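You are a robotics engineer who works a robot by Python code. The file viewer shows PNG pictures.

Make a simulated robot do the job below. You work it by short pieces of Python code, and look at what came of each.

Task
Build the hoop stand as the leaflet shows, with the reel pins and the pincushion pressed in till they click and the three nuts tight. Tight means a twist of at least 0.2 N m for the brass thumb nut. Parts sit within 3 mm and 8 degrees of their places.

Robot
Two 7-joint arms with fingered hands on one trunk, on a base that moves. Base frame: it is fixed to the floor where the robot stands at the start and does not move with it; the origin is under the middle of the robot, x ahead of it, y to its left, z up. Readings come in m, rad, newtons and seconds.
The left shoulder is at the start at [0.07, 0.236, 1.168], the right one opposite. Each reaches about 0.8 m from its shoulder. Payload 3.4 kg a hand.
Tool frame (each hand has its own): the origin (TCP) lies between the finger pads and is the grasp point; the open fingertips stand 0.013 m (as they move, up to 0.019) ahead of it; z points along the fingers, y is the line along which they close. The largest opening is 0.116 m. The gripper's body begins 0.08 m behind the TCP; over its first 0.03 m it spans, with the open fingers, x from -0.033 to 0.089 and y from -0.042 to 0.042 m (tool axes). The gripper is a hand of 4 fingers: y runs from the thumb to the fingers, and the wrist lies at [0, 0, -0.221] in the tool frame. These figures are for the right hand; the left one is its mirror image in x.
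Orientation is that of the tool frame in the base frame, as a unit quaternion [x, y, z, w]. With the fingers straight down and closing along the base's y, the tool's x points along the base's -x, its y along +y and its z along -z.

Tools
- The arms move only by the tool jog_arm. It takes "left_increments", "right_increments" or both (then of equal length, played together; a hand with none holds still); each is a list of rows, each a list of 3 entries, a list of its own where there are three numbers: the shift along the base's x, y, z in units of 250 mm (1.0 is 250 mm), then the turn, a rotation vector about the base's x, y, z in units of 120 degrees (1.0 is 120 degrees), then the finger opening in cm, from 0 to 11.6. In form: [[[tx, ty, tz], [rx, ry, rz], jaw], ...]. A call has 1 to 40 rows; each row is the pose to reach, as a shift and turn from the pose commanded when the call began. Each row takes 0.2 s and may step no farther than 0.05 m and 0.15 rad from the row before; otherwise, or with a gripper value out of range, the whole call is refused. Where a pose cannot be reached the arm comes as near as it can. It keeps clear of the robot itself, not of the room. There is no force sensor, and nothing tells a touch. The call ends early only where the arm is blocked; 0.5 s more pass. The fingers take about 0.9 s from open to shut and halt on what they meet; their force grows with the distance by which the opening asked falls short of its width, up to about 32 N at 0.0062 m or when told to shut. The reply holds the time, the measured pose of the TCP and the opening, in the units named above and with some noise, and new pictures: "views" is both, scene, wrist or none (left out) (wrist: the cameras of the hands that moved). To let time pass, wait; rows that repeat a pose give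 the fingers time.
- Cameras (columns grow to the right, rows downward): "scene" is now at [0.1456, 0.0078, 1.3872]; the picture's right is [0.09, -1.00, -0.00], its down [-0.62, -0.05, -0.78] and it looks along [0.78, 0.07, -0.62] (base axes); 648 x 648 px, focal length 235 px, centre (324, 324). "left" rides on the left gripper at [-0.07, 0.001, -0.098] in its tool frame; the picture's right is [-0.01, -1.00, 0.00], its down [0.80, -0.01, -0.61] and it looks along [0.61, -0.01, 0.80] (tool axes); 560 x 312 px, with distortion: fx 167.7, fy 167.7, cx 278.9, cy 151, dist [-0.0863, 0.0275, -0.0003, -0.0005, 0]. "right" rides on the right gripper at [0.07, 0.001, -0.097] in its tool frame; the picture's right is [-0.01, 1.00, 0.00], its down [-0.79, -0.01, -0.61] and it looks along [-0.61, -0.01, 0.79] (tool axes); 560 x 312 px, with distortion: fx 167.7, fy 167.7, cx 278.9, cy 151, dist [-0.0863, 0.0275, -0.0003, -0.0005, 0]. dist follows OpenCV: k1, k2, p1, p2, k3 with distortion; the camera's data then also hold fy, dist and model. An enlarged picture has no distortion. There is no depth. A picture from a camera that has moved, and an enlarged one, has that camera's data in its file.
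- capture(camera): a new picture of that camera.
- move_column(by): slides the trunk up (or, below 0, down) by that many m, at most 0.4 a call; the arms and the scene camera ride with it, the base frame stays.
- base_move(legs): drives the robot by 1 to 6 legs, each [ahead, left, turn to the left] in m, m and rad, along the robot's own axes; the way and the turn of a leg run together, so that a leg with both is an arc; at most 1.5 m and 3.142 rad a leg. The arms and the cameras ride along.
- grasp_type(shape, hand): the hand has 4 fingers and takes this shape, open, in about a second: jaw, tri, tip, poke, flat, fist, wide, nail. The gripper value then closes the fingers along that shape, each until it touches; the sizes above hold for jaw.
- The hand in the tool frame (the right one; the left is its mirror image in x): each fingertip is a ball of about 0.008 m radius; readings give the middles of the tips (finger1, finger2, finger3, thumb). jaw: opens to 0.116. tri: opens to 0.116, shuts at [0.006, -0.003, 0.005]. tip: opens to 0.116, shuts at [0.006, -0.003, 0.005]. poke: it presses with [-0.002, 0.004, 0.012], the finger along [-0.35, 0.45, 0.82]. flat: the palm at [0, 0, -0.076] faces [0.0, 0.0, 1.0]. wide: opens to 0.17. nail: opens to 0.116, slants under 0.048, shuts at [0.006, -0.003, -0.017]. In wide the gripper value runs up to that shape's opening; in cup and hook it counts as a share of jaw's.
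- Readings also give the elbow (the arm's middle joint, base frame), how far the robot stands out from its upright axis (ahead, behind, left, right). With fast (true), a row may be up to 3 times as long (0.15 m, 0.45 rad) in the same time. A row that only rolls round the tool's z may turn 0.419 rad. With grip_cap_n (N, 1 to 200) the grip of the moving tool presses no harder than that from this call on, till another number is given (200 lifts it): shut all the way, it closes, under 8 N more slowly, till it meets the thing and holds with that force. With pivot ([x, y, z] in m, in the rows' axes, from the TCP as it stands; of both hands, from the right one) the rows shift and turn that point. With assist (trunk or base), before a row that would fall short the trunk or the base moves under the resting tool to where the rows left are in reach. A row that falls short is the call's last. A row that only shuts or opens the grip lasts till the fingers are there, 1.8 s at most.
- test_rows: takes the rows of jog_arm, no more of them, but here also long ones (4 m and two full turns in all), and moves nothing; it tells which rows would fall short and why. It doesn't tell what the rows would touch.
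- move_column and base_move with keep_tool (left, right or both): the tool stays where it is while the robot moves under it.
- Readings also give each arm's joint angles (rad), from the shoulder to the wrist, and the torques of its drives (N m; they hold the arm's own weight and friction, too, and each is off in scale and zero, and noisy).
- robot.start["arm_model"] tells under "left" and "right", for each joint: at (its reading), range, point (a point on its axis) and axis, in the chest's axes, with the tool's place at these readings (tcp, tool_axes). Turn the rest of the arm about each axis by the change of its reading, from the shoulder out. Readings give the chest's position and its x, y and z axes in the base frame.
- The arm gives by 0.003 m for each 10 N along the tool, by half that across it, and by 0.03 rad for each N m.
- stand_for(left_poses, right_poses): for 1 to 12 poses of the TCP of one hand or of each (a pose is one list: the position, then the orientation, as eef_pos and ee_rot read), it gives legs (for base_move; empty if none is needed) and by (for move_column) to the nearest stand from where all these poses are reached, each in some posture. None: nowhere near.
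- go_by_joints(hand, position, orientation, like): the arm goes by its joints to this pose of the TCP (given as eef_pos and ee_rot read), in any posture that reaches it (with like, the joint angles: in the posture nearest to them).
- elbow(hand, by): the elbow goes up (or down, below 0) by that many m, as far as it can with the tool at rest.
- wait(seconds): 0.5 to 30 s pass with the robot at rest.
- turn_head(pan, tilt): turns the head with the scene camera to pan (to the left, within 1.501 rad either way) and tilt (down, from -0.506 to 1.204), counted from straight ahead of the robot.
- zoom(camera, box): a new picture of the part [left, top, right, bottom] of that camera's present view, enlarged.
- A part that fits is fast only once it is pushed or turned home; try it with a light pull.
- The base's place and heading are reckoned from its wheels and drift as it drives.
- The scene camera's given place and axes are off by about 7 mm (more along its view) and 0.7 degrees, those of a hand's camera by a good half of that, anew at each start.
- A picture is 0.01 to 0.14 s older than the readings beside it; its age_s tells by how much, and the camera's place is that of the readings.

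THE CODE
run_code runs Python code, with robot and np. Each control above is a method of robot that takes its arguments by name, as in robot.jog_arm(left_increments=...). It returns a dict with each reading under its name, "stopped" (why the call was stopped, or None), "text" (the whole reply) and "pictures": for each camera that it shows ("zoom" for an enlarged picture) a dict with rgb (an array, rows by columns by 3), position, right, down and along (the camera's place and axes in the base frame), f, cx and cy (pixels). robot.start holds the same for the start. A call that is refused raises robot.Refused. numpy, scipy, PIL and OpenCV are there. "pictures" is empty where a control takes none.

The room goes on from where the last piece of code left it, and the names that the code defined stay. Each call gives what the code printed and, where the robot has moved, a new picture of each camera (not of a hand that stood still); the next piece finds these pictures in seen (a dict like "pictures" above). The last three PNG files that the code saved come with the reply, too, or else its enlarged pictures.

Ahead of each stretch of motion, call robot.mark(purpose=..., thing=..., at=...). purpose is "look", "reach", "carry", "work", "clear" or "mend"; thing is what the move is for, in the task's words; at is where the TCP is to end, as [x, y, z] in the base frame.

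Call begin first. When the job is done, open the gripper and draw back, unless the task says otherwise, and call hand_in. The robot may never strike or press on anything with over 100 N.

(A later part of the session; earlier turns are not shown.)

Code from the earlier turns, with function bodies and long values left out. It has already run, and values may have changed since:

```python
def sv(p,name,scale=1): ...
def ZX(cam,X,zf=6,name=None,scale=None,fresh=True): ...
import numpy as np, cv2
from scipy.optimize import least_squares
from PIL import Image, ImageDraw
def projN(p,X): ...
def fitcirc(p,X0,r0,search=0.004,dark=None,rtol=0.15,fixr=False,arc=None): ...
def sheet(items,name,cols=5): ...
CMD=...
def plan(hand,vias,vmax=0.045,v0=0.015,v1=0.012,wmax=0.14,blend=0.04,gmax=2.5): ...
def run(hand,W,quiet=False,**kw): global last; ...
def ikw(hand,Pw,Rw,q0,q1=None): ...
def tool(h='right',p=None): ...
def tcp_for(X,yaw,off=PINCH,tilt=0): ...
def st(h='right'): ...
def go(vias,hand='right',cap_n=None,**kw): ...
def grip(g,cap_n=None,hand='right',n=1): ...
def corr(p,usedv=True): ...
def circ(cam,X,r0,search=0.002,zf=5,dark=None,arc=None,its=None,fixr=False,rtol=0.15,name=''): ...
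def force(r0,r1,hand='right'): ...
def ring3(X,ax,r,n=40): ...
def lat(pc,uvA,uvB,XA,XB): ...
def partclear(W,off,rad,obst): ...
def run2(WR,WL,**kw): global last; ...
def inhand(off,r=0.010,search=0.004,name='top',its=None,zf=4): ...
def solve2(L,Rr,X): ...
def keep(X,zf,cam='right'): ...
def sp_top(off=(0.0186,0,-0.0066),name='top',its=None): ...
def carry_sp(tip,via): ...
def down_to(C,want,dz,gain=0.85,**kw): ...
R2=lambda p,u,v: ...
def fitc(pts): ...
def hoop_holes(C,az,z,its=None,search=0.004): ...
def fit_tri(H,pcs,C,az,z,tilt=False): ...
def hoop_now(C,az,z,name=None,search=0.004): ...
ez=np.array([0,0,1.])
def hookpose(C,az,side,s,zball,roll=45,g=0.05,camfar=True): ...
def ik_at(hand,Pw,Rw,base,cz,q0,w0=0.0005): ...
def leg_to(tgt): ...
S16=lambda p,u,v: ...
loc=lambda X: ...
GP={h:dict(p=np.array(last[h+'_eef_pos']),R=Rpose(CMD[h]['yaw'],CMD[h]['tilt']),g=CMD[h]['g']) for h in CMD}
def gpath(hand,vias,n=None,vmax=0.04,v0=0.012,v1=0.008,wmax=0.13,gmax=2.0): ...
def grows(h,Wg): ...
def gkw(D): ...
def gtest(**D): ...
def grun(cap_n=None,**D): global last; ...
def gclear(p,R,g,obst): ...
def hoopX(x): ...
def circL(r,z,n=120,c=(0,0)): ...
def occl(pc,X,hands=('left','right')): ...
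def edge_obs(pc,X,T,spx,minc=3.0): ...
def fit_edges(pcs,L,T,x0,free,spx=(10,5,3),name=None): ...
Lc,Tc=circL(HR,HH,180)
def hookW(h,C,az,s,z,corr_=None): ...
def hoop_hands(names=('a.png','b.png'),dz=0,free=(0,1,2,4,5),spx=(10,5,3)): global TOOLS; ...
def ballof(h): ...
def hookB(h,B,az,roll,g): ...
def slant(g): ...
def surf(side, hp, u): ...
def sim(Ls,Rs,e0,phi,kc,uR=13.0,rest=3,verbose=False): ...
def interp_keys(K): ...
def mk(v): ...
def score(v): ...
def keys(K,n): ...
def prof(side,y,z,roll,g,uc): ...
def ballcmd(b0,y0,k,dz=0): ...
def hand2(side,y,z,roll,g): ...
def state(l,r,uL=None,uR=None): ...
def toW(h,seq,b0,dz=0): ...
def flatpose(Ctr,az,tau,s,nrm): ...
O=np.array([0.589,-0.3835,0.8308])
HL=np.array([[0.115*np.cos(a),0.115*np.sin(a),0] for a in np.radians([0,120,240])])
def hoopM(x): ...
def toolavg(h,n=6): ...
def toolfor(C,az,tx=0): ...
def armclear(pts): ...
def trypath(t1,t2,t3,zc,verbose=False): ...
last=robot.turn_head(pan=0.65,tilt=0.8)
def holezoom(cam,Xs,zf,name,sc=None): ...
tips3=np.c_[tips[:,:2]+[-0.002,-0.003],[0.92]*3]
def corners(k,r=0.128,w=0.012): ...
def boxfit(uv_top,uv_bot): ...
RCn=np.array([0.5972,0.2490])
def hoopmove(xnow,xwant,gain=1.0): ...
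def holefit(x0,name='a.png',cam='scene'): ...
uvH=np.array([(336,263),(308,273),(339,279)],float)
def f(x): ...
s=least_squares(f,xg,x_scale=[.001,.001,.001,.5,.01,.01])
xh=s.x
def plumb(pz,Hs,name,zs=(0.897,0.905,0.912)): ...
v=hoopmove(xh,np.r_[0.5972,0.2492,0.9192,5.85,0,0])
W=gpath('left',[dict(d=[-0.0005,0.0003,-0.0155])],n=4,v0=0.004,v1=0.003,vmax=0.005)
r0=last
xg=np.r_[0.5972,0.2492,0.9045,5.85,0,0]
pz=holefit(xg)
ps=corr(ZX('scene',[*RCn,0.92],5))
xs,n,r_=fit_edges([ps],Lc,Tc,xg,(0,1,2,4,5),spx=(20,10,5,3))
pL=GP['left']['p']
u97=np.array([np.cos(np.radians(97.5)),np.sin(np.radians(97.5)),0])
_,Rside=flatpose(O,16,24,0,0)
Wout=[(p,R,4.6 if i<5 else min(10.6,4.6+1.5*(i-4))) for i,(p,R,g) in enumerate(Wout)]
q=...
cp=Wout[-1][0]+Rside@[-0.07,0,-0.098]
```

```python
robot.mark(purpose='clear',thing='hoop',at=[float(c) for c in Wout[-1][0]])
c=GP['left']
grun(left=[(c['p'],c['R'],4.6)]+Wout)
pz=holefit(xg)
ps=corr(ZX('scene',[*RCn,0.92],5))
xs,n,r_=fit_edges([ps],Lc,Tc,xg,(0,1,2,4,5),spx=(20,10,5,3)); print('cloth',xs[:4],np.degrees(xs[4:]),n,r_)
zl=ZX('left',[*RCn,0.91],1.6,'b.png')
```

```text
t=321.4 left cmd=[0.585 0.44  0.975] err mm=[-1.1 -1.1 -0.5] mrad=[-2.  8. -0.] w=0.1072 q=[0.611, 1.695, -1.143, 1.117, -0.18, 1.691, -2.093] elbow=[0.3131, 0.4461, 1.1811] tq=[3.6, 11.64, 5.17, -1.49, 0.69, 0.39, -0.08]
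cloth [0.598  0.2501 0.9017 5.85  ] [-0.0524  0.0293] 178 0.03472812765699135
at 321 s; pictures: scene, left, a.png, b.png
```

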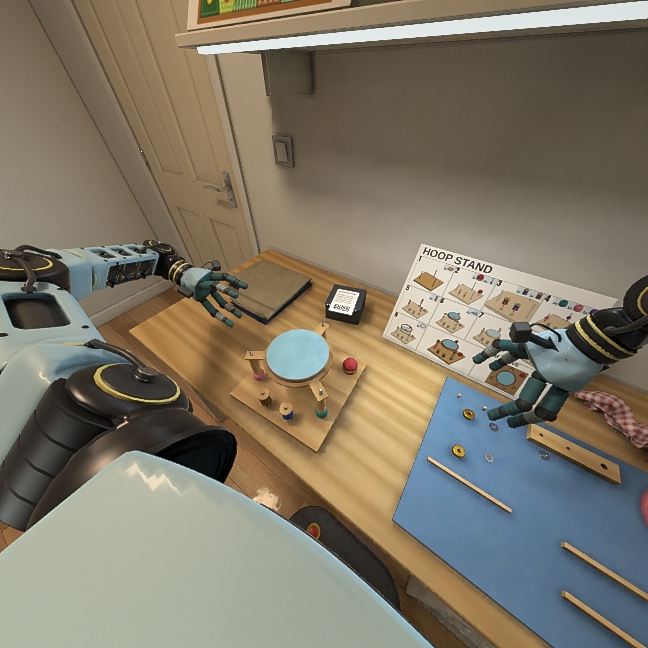

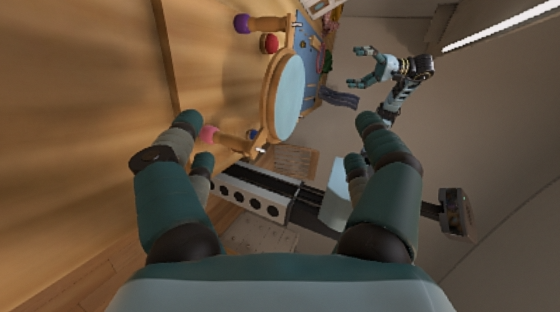

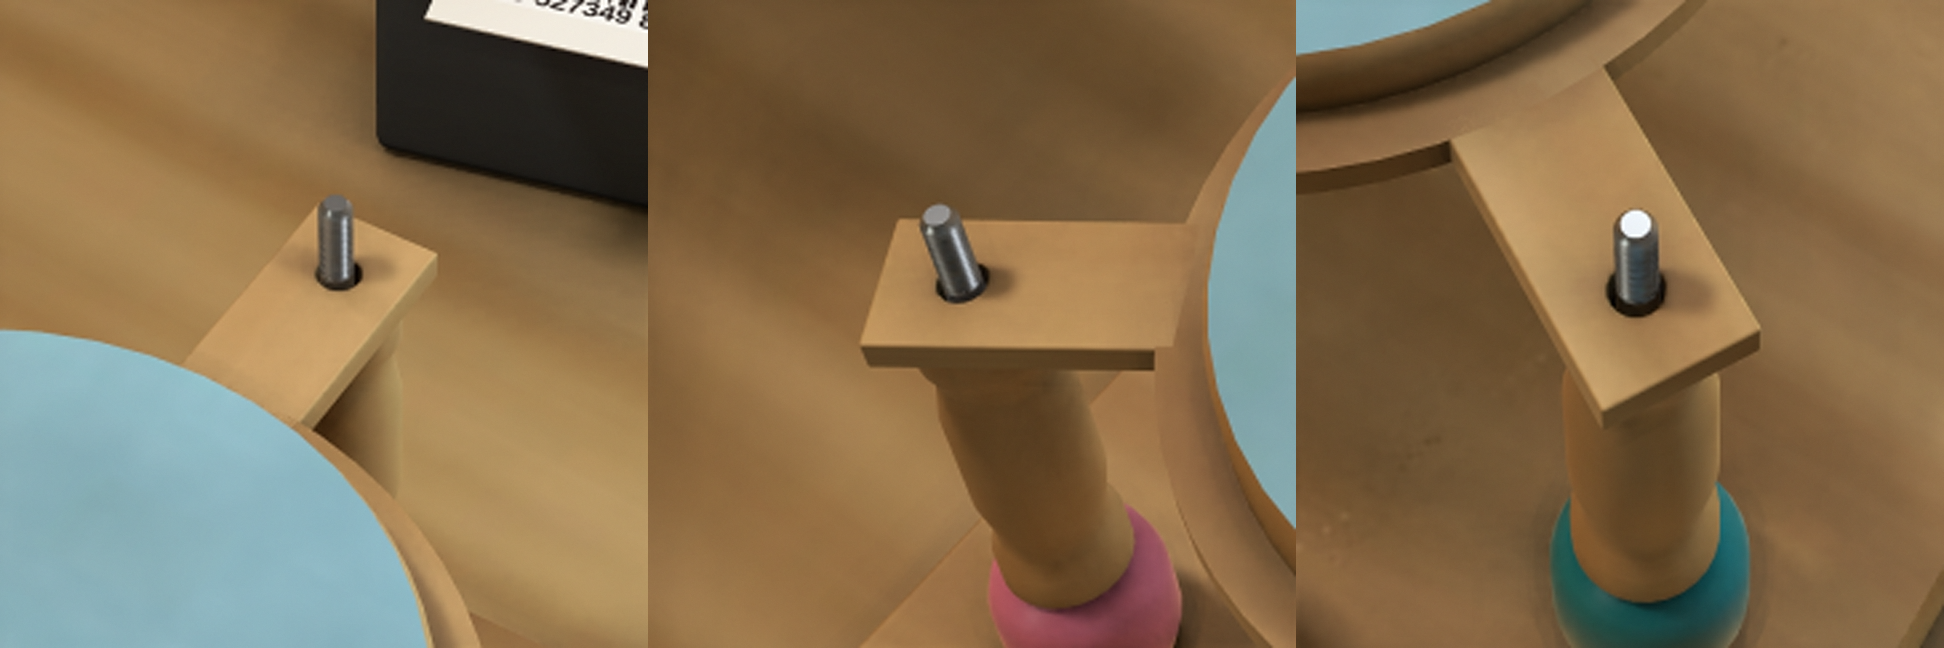

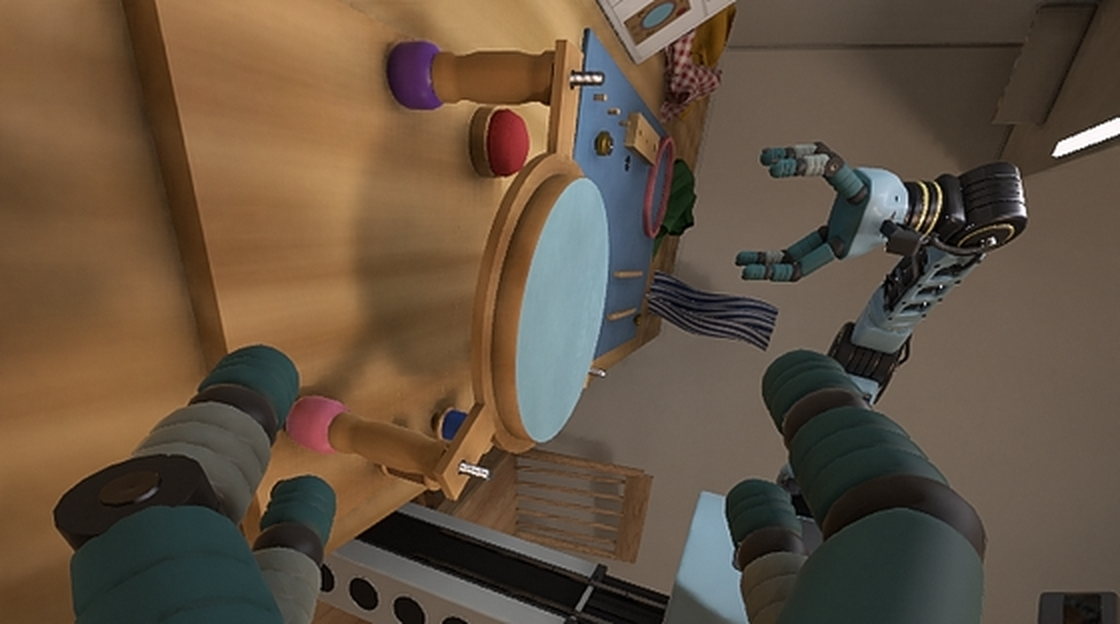

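```python
leg=leg_to((0.23,0.01,0.52)); print(leg)
q=np.array(last['right_joint angles'])
for t in np.linspace(0,1,5)[1:]:
    b=np.array(last['robot x, y, heading'])*(1-t)+t*np.array([0.23,0.01,0.52]); q,e,m,pts=ik_at('right',GP['right']['p'],GP['right']['R'],b,1.165,q); print(q.round(2),round(e,4),round(m,2),pts[3].round(3))
robot.mark(purpose='reach',thing='washer',at=[0.70,-0.12,1.0])
last=robot.base_move(legs=[leg],keep_tool='both'); print(last['text'][:1500])
last=robot.turn_head(pan=-0.4,tilt=0.95)
last=robot.grasp_type(shape='nail',hand='right'); print(last['text'][:1500])
```

```text
[0.01001062214068733, 0.07530026759035151, 0.522]
[ 1.62  0.87 -1.5   1.78 -1.23  1.47 -2.54] 0.0 0.46 [ 0.555 -0.435  1.177]
[ 1.59  1.15 -1.46  1.92 -1.23  1.49 -2.54] 0.0 0.47 [ 0.554 -0.433  1.171]
[ 1.55  1.44 -1.42  2.04 -1.21  1.51 -2.58] 0.0 0.43 [ 0.544 -0.425  1.169]
[ 1.59  1.74 -1.45  2.13 -1.19  1.53 -2.65] 0.0 0.35 [ 0.525 -0.409  1.168]
time_s: 326.4
left_eef_pos: [0.5825, 0.4384, 0.9744]
left_ee_rot: [-0.12, 0.83, -0.539, 0.077]
left_gripper_width: 0.1072
left_shape: jaw
left_fingertips: [[-0.0188, 0.0617, 0.0049], [0.0196, 0.0605, 0.0057], [0.0188, -0.0614, 0.0047], [-0.0181, -0.0612, 0.0054]]
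left_joint angles: [1.096, 0.796, -1.049, 1.038, -0.784, 1.63, -1.625]
left_joint torques: [11.88, 3.85, 5.63, 2.27, 0.73, 0.15, -0.17]
left_elbow: [0.2511, 0.498, 1.0841]
right_eef_pos: [0.7014, -0.1201, 0.9987]
right_ee_rot: [0.528, 0.831, 0.094, -0.146]
right_gripper_width: 0.0928
right_shape: wide
right_fingertips: [[0.0189, 0.0534, 0.0049], [-0.019, 0.0533, 0.0053], [-0.0187, -0.0534, 0.0054], [0.0183, -0.0526, 0.0055]]
right_joint angles: [1.726, 1.765, -1.567, 2.149, -1.204, 1.548, -2.649]
right_joint torques: [3.59, -1.25, 5.63, 0.08, 0.18, -0.22, -0.03]
right_elbow: [0.5221, -0.4071, 1.1612]
trunk travel left (down, up): [-0.673, 0.267]
robot x, y, heading: [0.2305, 0.0079, 0.528]
stands out: [0.64, 0.263, 0.486, 0.57]
chest position: [0.2313, 0.011, 1.1667]
chest axes: [[0.8664, 0.4993, -0.0022], [-0.4993, 0.8664, 0.0002], [0.002, 0.0009, 1.0]]
head pan, tilt: [0.649, 0.799]
time_s: 329.0
left_eef_pos: [0.5826, 0.4384, 0.9744]
left_ee_rot: [-0.12, 0.83, -0.539, 0.077]
left_gripper_width: 0.1072
left_shape: jaw
left_fingertips: [[-0.0188, 0.0617, 0.0049], [0.0196, 0.0605, 0.0057], [0.0188, -0.0614, 0.0047], [-0.0181, -0.0612, 0.0054]]
left_joint angles: [1.096, 0.796, -1.049, 1.038, -0.784, 1.63, -1.625]
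left_joint torques: [12.14, 3.27, 5.35, 1.81, 0.79, 0.08, -0.14]
left_elbow: [0.2511, 0.498, 1.0841]
right_eef_pos: [0.7014, -0.1204, 0.9987]
right_ee_rot: [0.528, 0.831, 0.094, -0.146]
right_gripper_width: 0.1142
right_shape: nail
right_fingertips: [[0.0193, 0.0651, 0.0042], [-0.0191, 0.0645, 0.0051], [-0.0187, -0.0658, 0.0043], [0.0183, -0.0658, 0.0044]]
right_joint angles: [1.724, 1.765, -1.566, 2.149, -1.203, 1.55, -2.649]
right_joint torques: [4.21, -1.49, 5.91, -0.35, 0.3, -0.19, 0.05]
right_elbow: [0.5228, -0.4088, 1.1621]
trunk travel left (down, up): [-0.673, 0.267]
robot x, y, heading: [0.2305, 0.0079, 0.528]
stands out: [0.64, 0.263, 0.486, 0.57]
chest position: [0.2315, 0.0109, 1.1667]
chest axes: [[0.8664, 0.4993, -0.0022], [-0.4993, 0.8664, 0.0004], [0.0021, 0.0008, 1.0]]
head pan, tilt: [-0.4, 0.949]
at 329 s; pictures: scene, right
```

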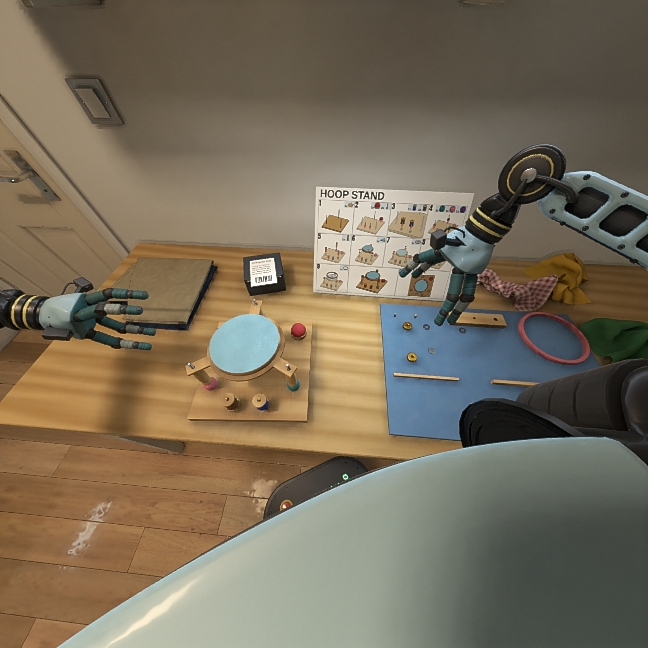

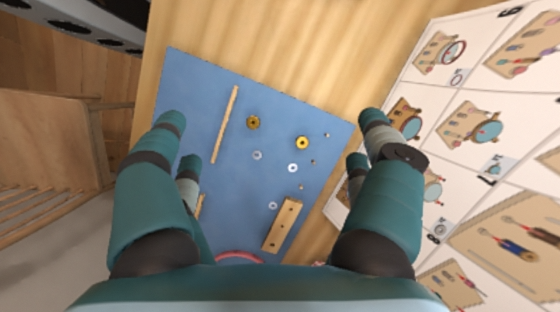

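```python
CMD['right']=dict(p=GP['right']['p'].copy(),yaw=295.0,tilt=20.0,g=11.6)
its=[]; Wm={}
for n_,X in dict(wA=(0.696,-0.207,0.7905),wB=(0.774,-0.201,0.7905),wC=(0.774,-0.302,0.7905)).items():
    C1,r1,z1=circ('right',np.array(X),0.010,0.006,6,its=its,name=n_+'r'); 
    try:
        C2,r2,z2=circ('scene',np.array(X),0.010,0.006,12,its=its,name=n_+'s')
        o1=z1['position'];o2=z2['position']; d1=C1-o1;d2=C2-o2; t=np.linalg.lstsq(np.c_[d1,-d2],o2-o1,rcond=None)[0]; print('  tri',o1+d1*t[0],o2+d2*t[1])
    except Exception as e: print(e)
    Wm[n_]=C1
sheet(its,'a.png')
ZX('right',[0.715,-0.15,0.80],4,'b.png')
z=robot.zoom(camera='scene',box=[350,228,410,288])['pictures']['zoom']; sv(z,'c.png',1.6)
```

```text
wAr [ 0.6975 -0.2029  0.7905] r 9.62 [0.04 1.  ]
wAs [ 0.6974 -0.2049  0.7905] r 9.67 [0.05 1.  ]
  tri [ 0.6975 -0.2031  0.7901] [ 0.6972 -0.2048  0.7907]
wBr [ 0.7754 -0.1981  0.7905] r 9.65 [0.04 1.  ]
wBs [ 0.7755 -0.1996  0.7905] r 9.87 [0.09 0.97]
  tri [ 0.7753 -0.198   0.7907] [ 0.7751 -0.1994  0.7911]
wCr [ 0.7751 -0.2987  0.7905] r 9.65 [0.04 1.  ]
wCs [ 0.7755 -0.3006  0.7905] r 9.93 [0.1  0.99]
  tri [ 0.7753 -0.2992  0.7897] [ 0.7754 -0.3006  0.7906]
at 329 s; pictures: a.png, b.png, c.png
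```

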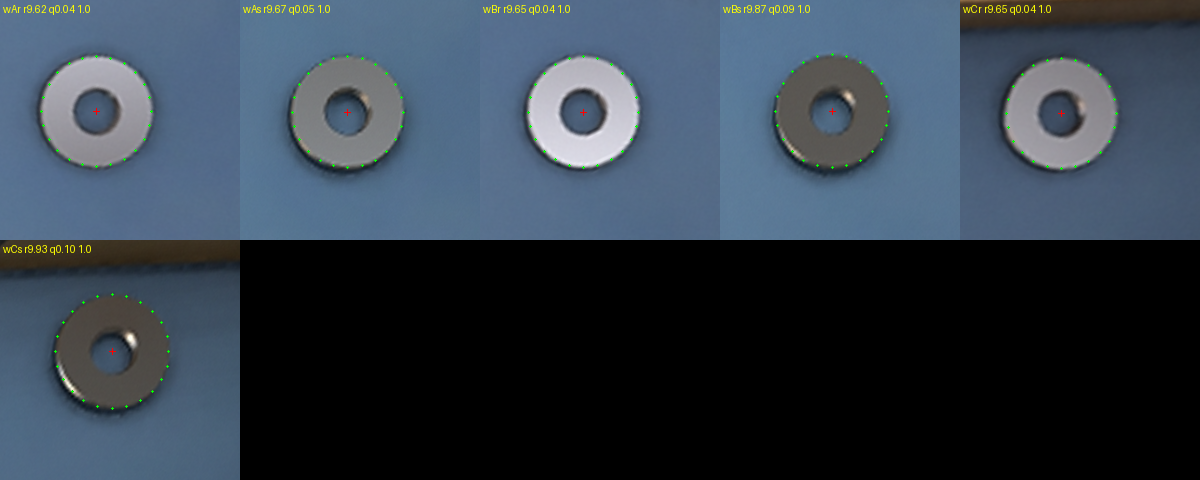

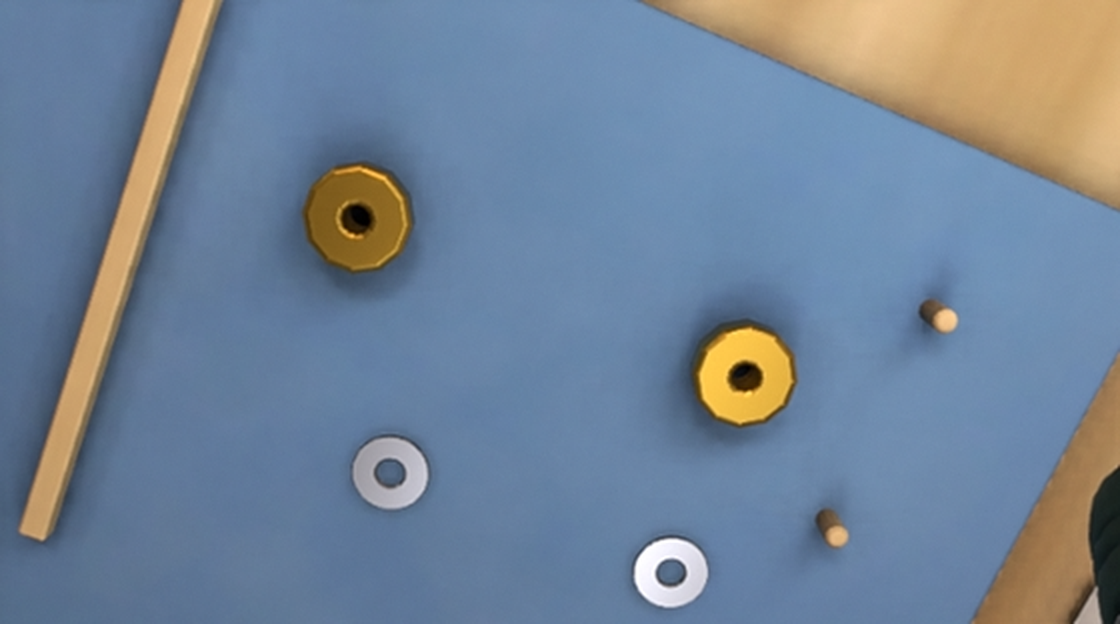

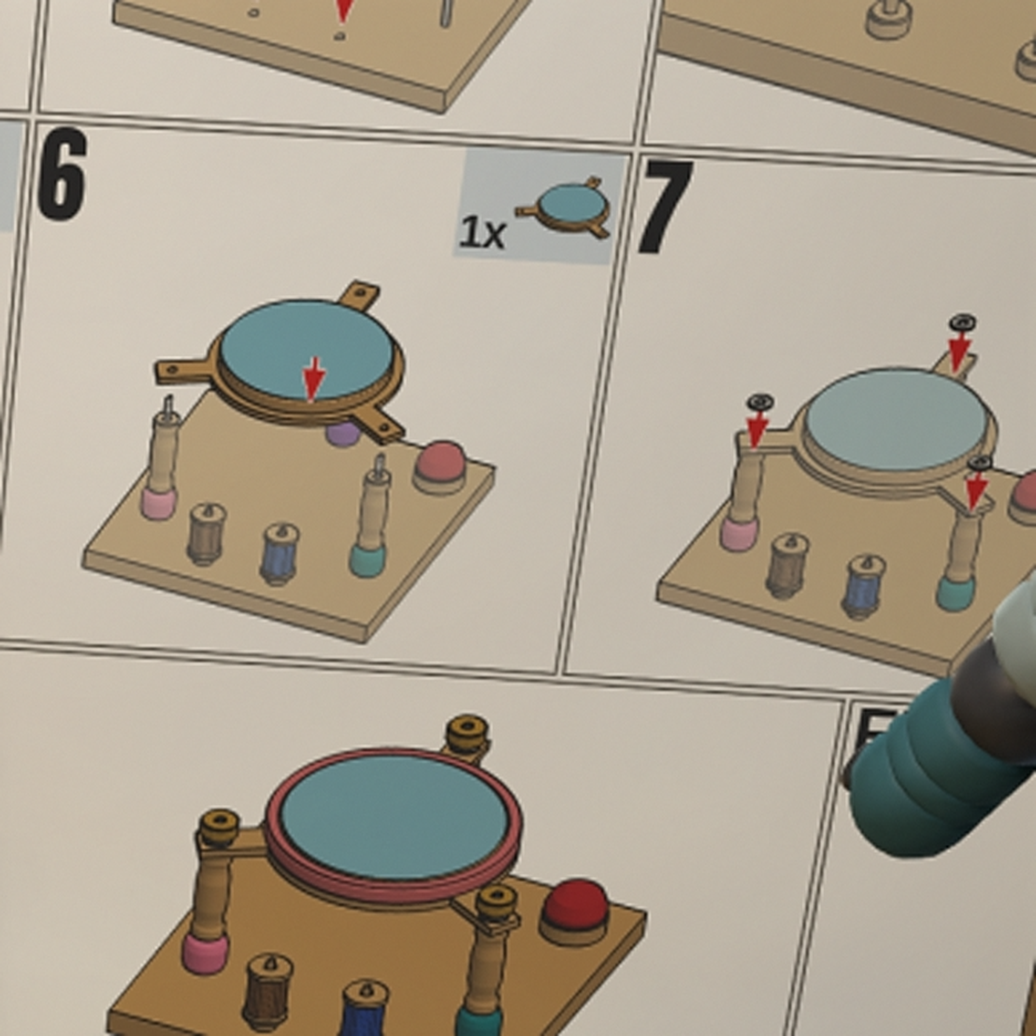

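```python
NAIL=np.array([0.006,-0.003,-0.010])
wA=np.array([0.6975,-0.2030,0.7903]); wB=np.array([0.7753,-0.1981,0.7903]); wC=np.array([0.7752,-0.2990,0.7903])
tg=tcp_for(wA+[0,0,0.045],186,NAIL)
robot.mark(purpose='reach',thing='washer',at=[float(c) for c in tg])
W=plan('right',[dict(p=tg+[0,0,0.05],yaw=196,tilt=2,g=3.6),dict(p=tg,yaw=186,tilt=0,g=3.0)])
W[:,5]=np.maximum(3.0,11.6-0.7*np.arange(1,len(W)+1)); print(len(W),W[:,5])
run('right',W,quiet=True); tp,tR,e=st()
zr=ZX('right',wA+[0,0,0.02],2,'b.png'); zs=ZX('scene',wA+[0,0,0.05],6,'c.png')
```

```text
15 [10.9 10.2  9.5  8.8  8.1  7.4  6.7  6.   5.3  4.6  3.9  3.2  3.   3.   3. ]
t=333.4 right cmd=[ 0.6918 -0.2066  0.8253] yaw=186.0 true-cmd mm=[ 0.7  1.8 -0.1] mrad=[-3.  2.  4.] w=0.0293 q=[1.374, 1.834, -1.813, 2.224, -1.803, 1.199, -0.728] tq=[3.14, 0.84, 5.52, 1.26, -0.01, 0.05, 0.06] chest=1.1619
  tips [[0.0191, 0.0228, -0.0178], [-0.019, 0.023, -0.0172], [-0.0189, -0.023, -0.0172], [0.0195, -0.023, -0.0182]]
at 333 s; pictures: scene, right, b.png, c.png
```

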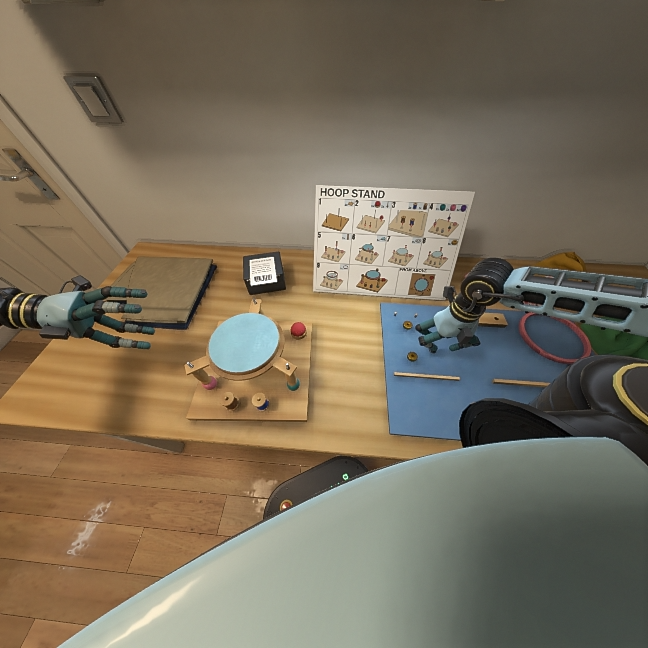

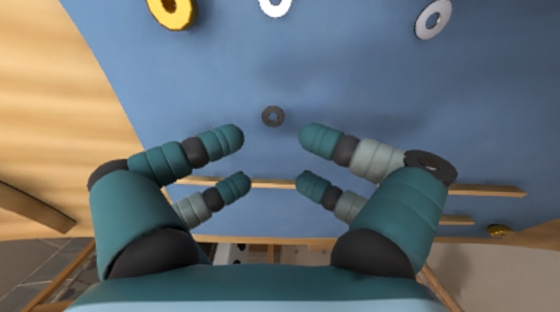

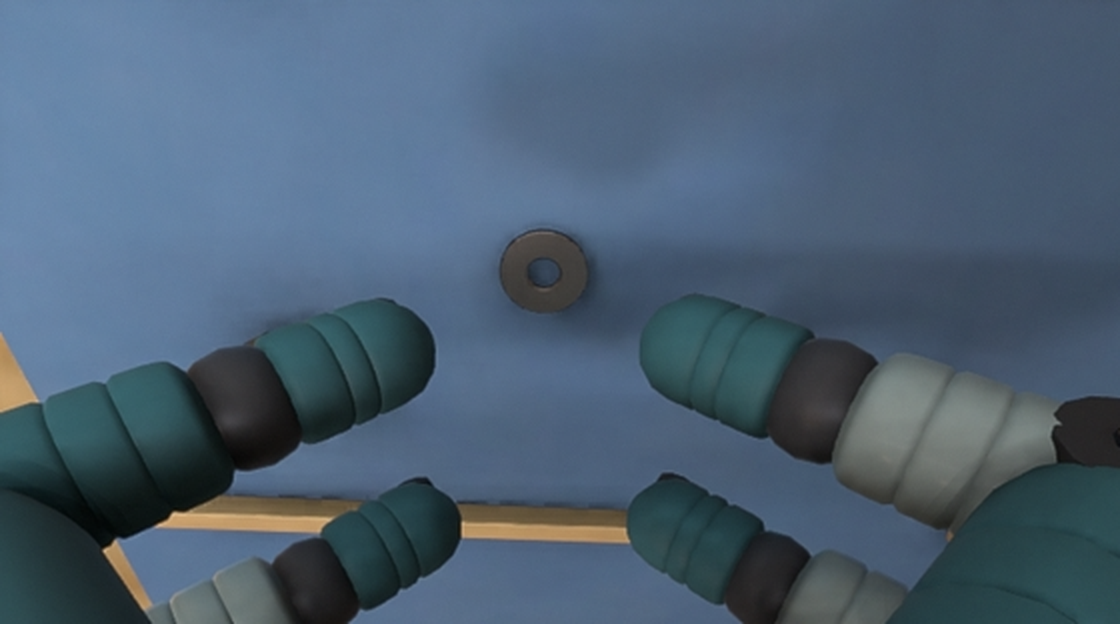

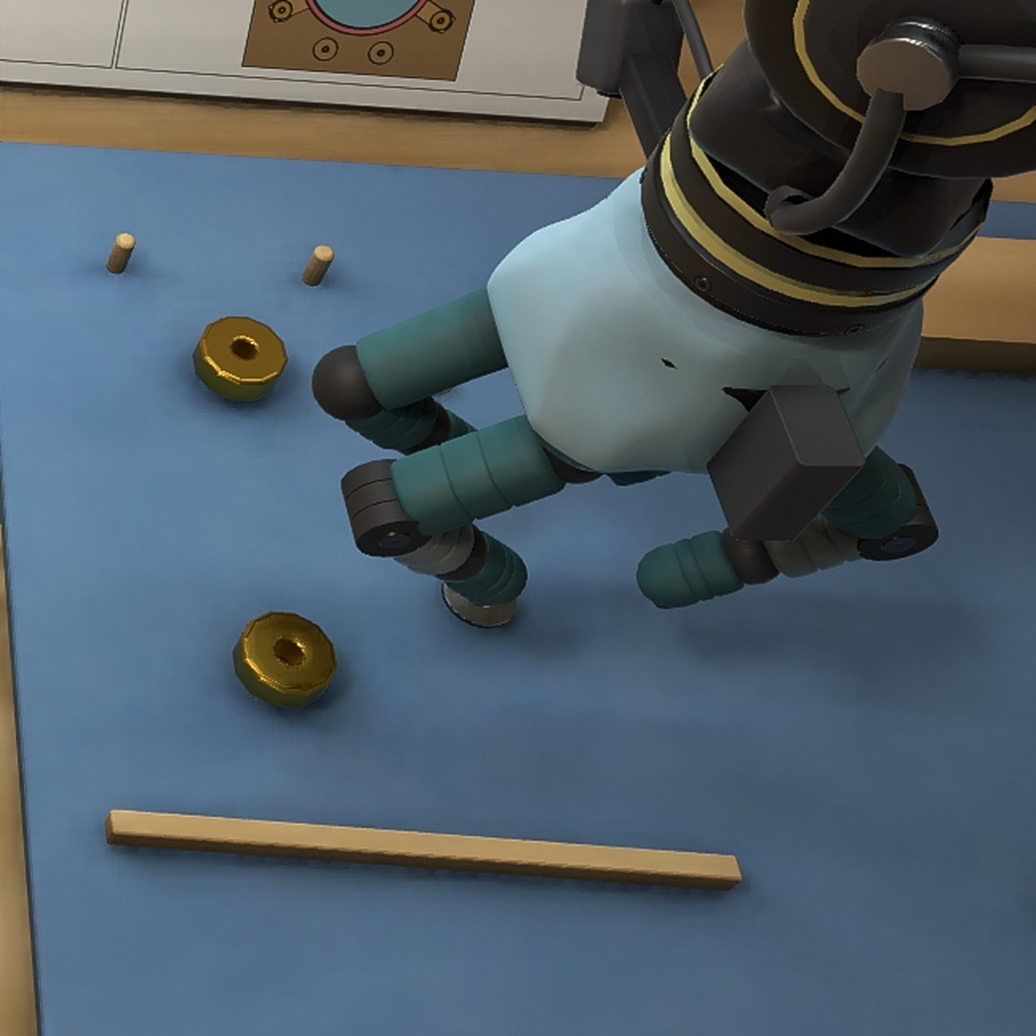

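```python
def washer_rel(X,r=0.0097,name='w',its=None,zf=4,search=0.003):
    C,rr,zz=circ('right',np.array(X),r,search,zf,its=its,name=name); tp,tR=tool(); rel=tR.T@(C-tp); print(' rel',(rel*1000).round(2)); return C,rel
its=[]; wA,rel=washer_rel(wA,its=its)
tp,tR=tool(); tips_=np.array(last['right_fingertips']); want=np.array([0.019,0.0])
d=tR@np.r_[rel[:2]-want,0]; dz=0.7775-tp[2]; print(d,dz)
tg=CMD['right']['p']+[d[0],d[1],dz]
robot.mark(purpose='reach',thing='washer',at=[float(c) for c in tg])
r0=last
go([dict(p=tg+[0,0,0.018],blend=0.012),dict(p=tg)],v0=0.012,v1=0.004)
print(force(r0,last))
wA,rel=washer_rel(wA,its=its); sheet(its,'a.png')
zr=ZX('right',wA,4,'b.png'); zs=ZX('scene',wA+[0,0,0.01],14,'c.png')
```

```text
w [ 0.6987 -0.2039  0.7903] r 10.44 [0.11 1.  ]
 rel [ 6.31 -0.28 34.92]
[-0.0126 -0.0011  0.    ] -0.047727421491549515
t=334.8 right cmd=[ 0.6792 -0.2077  0.7776] yaw=186.0 true-cmd mm=[0.9 2.7 1.8] mrad=[-4.  1.  2.] w=0.0298 q=[1.286, 1.77, -1.902, 2.183, -1.906, 1.051, -0.66] tq=[1.87, 0.74, 3.45, 1.38, 0.16, -0.2, 0.07] chest=1.1632
  tips [[0.0187, 0.0229, -0.0176], [-0.0188, 0.023, -0.0184], [-0.0189, -0.023, -0.0172], [0.0195, -0.023, -0.0182]]
[-0.3  1.3 -7.6]
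w [ 0.6989 -0.2044  0.7903] r 10.42 [0.11 0.96]
 rel [ 18.78   1.47 -10.95]
at 335 s; pictures: scene, right, a.png, b.png, c.png
```

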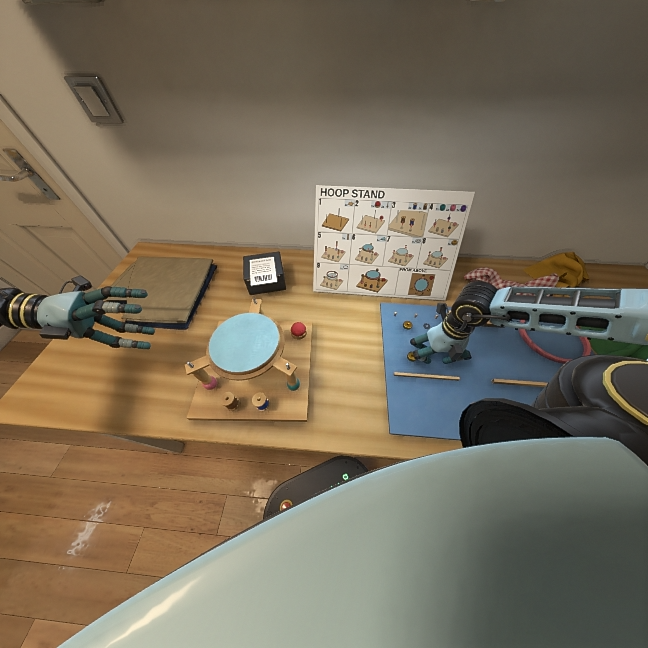

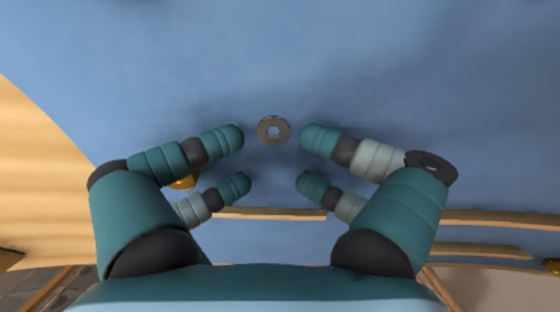

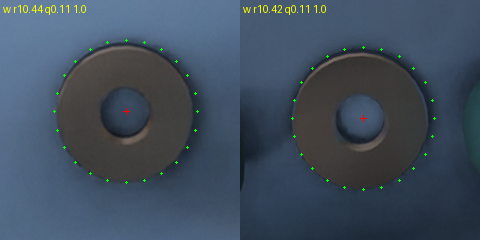

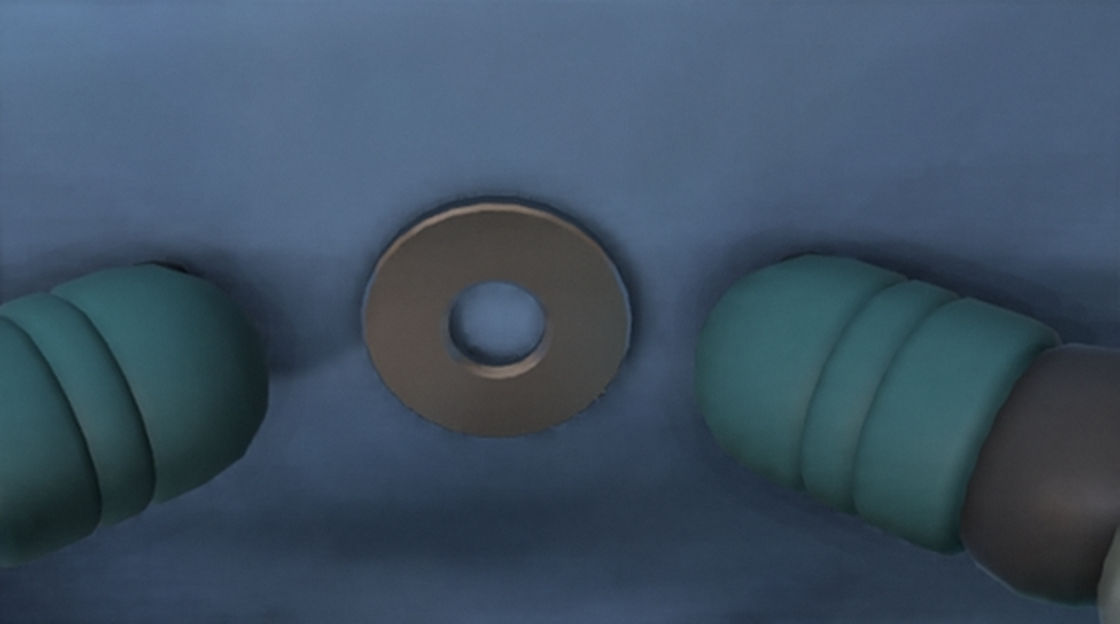

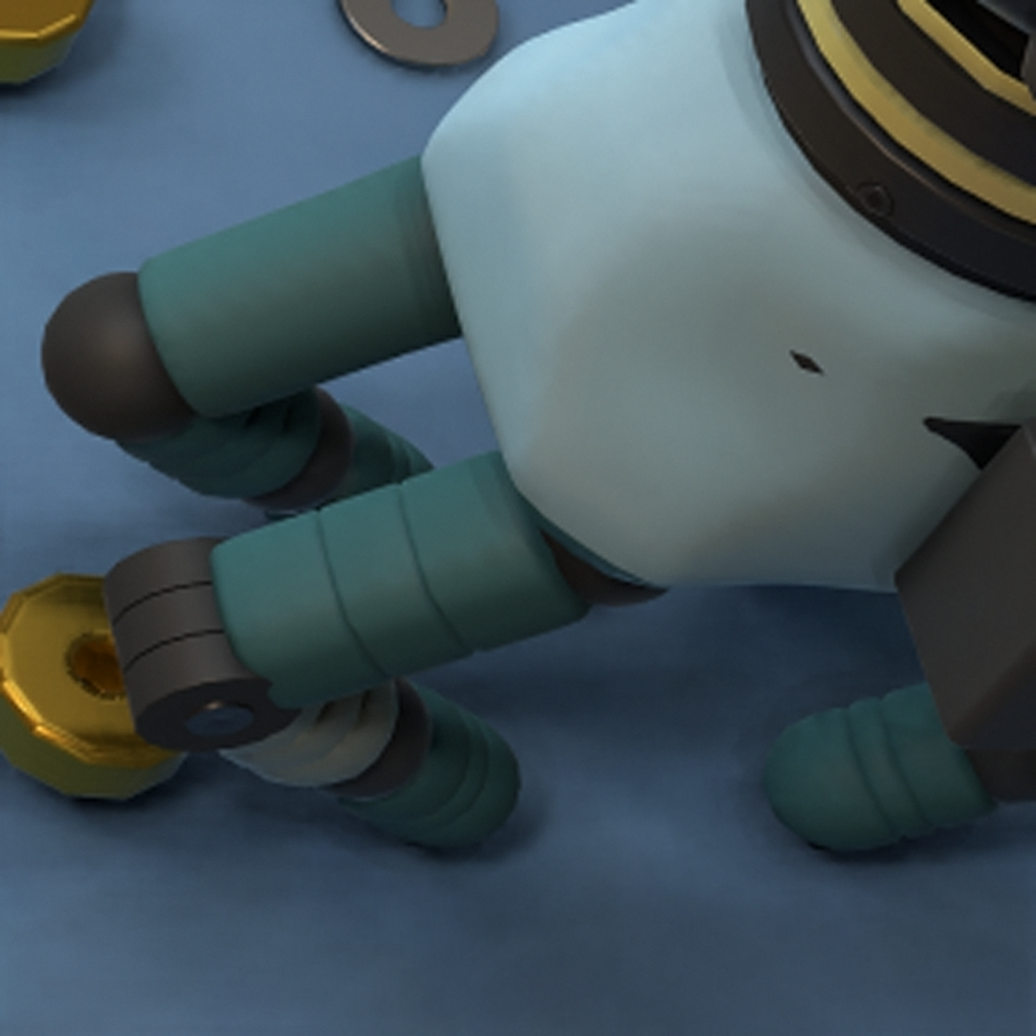

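```python
robot.mark(purpose='reach',thing='washer',at=[float(c) for c in CMD['right']['p']])
grip(0,cap_n=5)
zr=ZX('right',wA,4,'a.png')
c=CMD['right']; robot.mark(purpose='carry',thing='washer',at=[float(v) for v in c['p']+[0,0,0.032]])
run('right',[np.r_[c['p']+[0,0,0.008*i],c['yaw'],0,0] for i in range(1,5)],quiet=True); tp,tR,e=st()
zr=ZX('right',tp+tR@[0.019,0,-0.011],4,'b.png'); zl=ZX('left',tp+tR@[0.019,0,-0.011],12,'c.png')
```

```text
t=335.7 right cmd=[ 0.6792 -0.2077  0.7776] yaw=186.0 true-cmd mm=[0.8 2.5 1.7] mrad=[-2.  1.  3.] w=0.011 q=[1.286, 1.768, -1.902, 2.185, -1.908, 1.047, -0.658] tq=[1.56, 1.68, 3.38, 0.29, -0.07, 0.03, 0.04] chest=1.163
  tips [[0.0188, 0.0137, -0.0182], [-0.0185, 0.0134, -0.0176], [-0.0187, -0.0144, -0.0177], [0.0185, -0.0135, -0.0181]]
t=337.2 right cmd=[ 0.6792 -0.2077  0.8096] yaw=186.0 true-cmd mm=[ 0.8  1.7 -1.1] mrad=[-2.  1.  2.] w=0.0 q=[1.415, 1.838, -1.93, 2.238, -1.871, 1.152, -0.698] tq=[3.24, 1.56, 4.83, 1.47, 0.03, 0.05, 0.02] chest=1.165
  tips [[0.0185, 0.0067, -0.0177], [-0.0196, 0.0063, -0.0164], [-0.0198, -0.0053, -0.0157], [0.0193, -0.0046, -0.0179]]
at 337 s; pictures: scene, right, a.png, b.png, c.png
```

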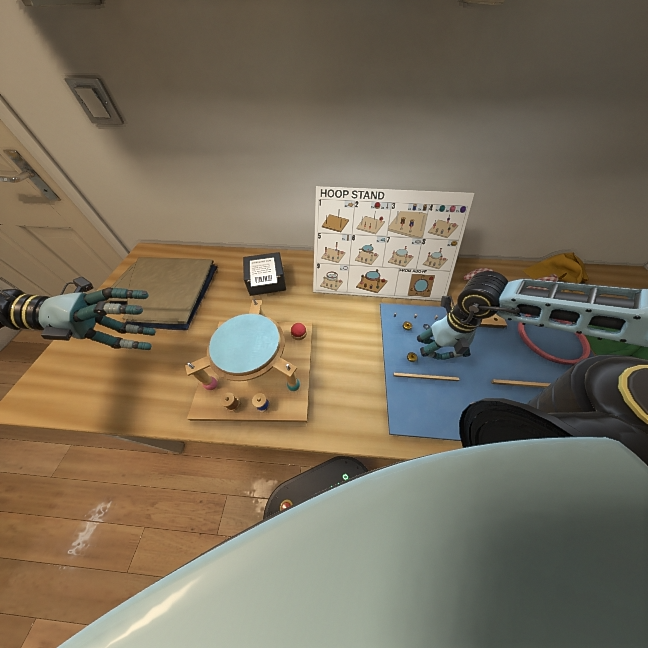

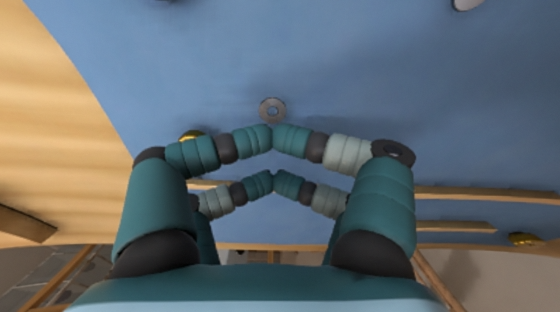

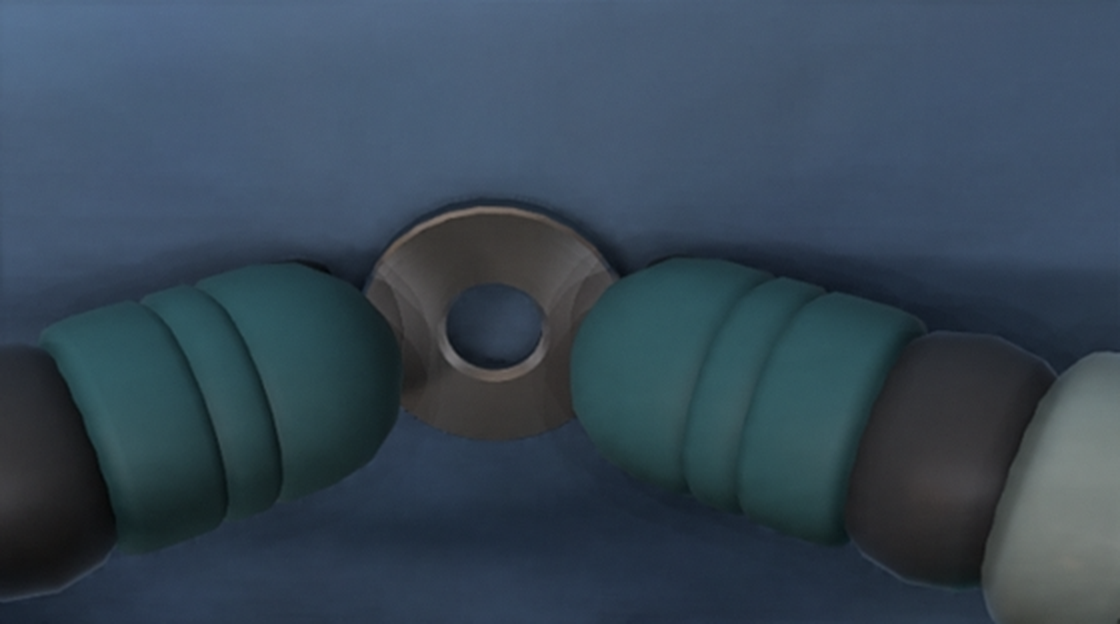

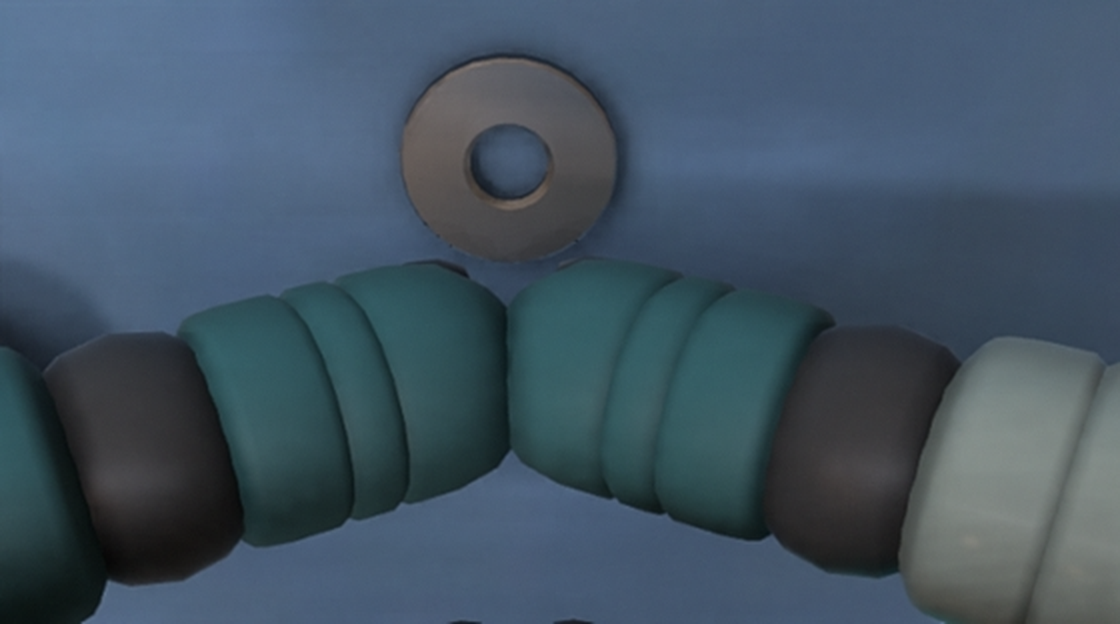

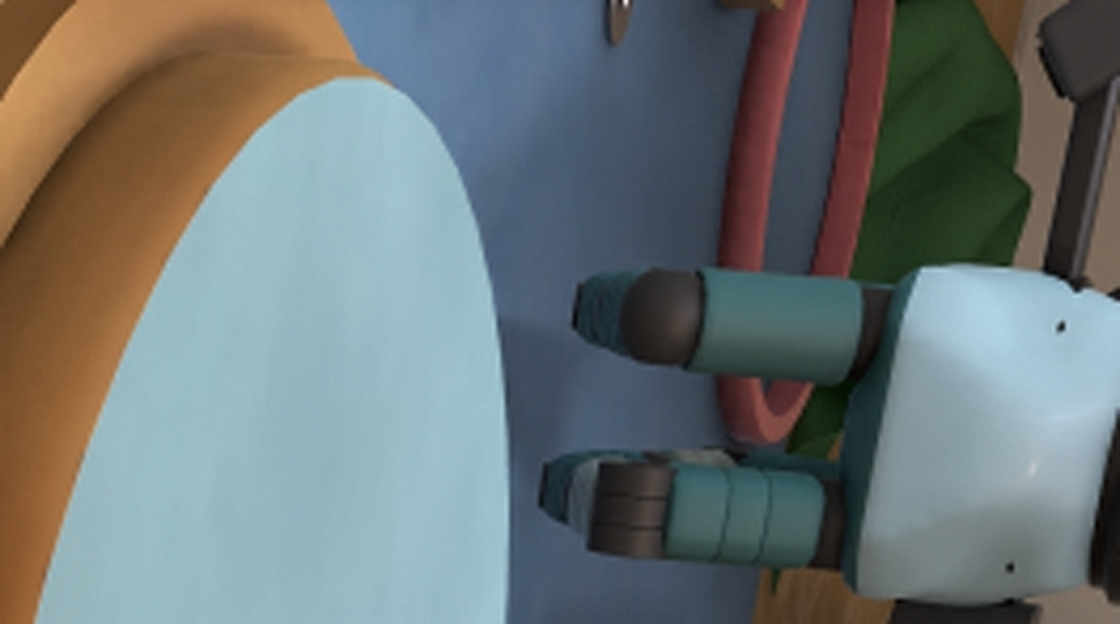

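```python
def wfit(X,zf=4,its=None,name='w'):
    """washer centre from its hole and rim on its top plane"""
    zz=corr(ZX('right',np.array(X),zf)); C,rr,q,im=fitcirc(zz,np.array(X),0.0098,0.003,None,rtol=0.04)
    C2,r2,q2,im2=fitcirc(zz,C,0.0041,0.001,None,rtol=0.15)
    if its is not None: its+= [(f'{name} r{rr*1000:.2f}',im),(f'hole r{r2*1000:.2f}',im2)]
    tp,tR=tool(); print(name,C.round(4),round(rr*1000,2),'hole',C2.round(4),round(r2*1000,2),'rel',(tR.T@(C-tp)*1000).round(2),(tR.T@(C2-tp)*1000).round(2)); return C,C2
its=[]; C,C2=wfit(wA,its=its); sheet(its,'a.png')
```

```text
w [ 0.6984 -0.2038  0.7903] 9.8 hole [ 0.6988 -0.2039  0.7903] 3.76 rel [18.56 -0.26 18.16] [18.92 -0.16 18.16]
at 337 s; pictures: a.png
```

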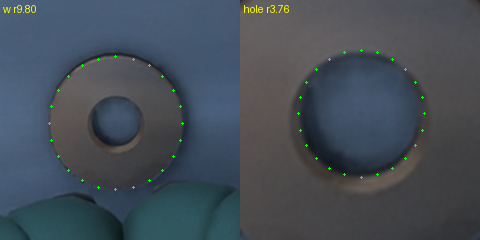

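```python
c=CMD['right']; p0=c['p'].copy(); pb=np.r_[p0[0]-0.0002,p0[1]-0.0004,0.7776]
robot.mark(purpose='mend',thing='washer',at=[float(v) for v in pb])
run('right',[np.r_[pb[:2],z,186,0,g] for z,g in ((0.800,2.0),(0.790,3.0),(0.783,3.0),(0.7795,3.0),(0.7776,3.0),(0.7776,0))],quiet=True,grip_cap_n=5); st()
run('right',[np.r_[pb[:2],0.7776+0.0008*i,186,0,0] for i in range(1,9)],quiet=True); tp,tR,e=st()
zr=ZX('right',tp+tR@[0.019,0,-0.011],4,'b.png')
```

```text
t=339.4 right cmd=[ 0.679  -0.2081  0.7776] yaw=186.0 true-cmd mm=[1.3 2.1 1.9] mrad=[-3.  1.  5.] w=0.0122 q=[1.368, 1.77, -1.983, 2.176, -1.918, 1.054, -0.665] tq=[2.15, 2.0, 3.42, 0.64, -0.06, 0.25, 0.03] chest=1.1654
  tips [[0.0191, 0.0151, -0.0178], [-0.0187, 0.0138, -0.0181], [-0.0193, -0.0139, -0.0179], [0.0187, -0.0127, -0.0184]]
t=341.3 right cmd=[ 0.679  -0.2081  0.784 ] yaw=186.0 true-cmd mm=[ 0.5  1.7 -0.1] mrad=[-3.  4.  2.] w=0.0049 q=[1.37, 1.782, -1.972, 2.187, -1.911, 1.068, -0.67] tq=[3.59, 1.73, 5.31, 1.5, 0.05, 0.0, 0.0] chest=1.1644
  tips [[0.0194, 0.0141, -0.017], [-0.0193, 0.0059, -0.0199], [-0.0188, -0.007, -0.018], [0.0184, -0.0113, -0.0174]]
at 341 s; pictures: scene, right, b.png
```

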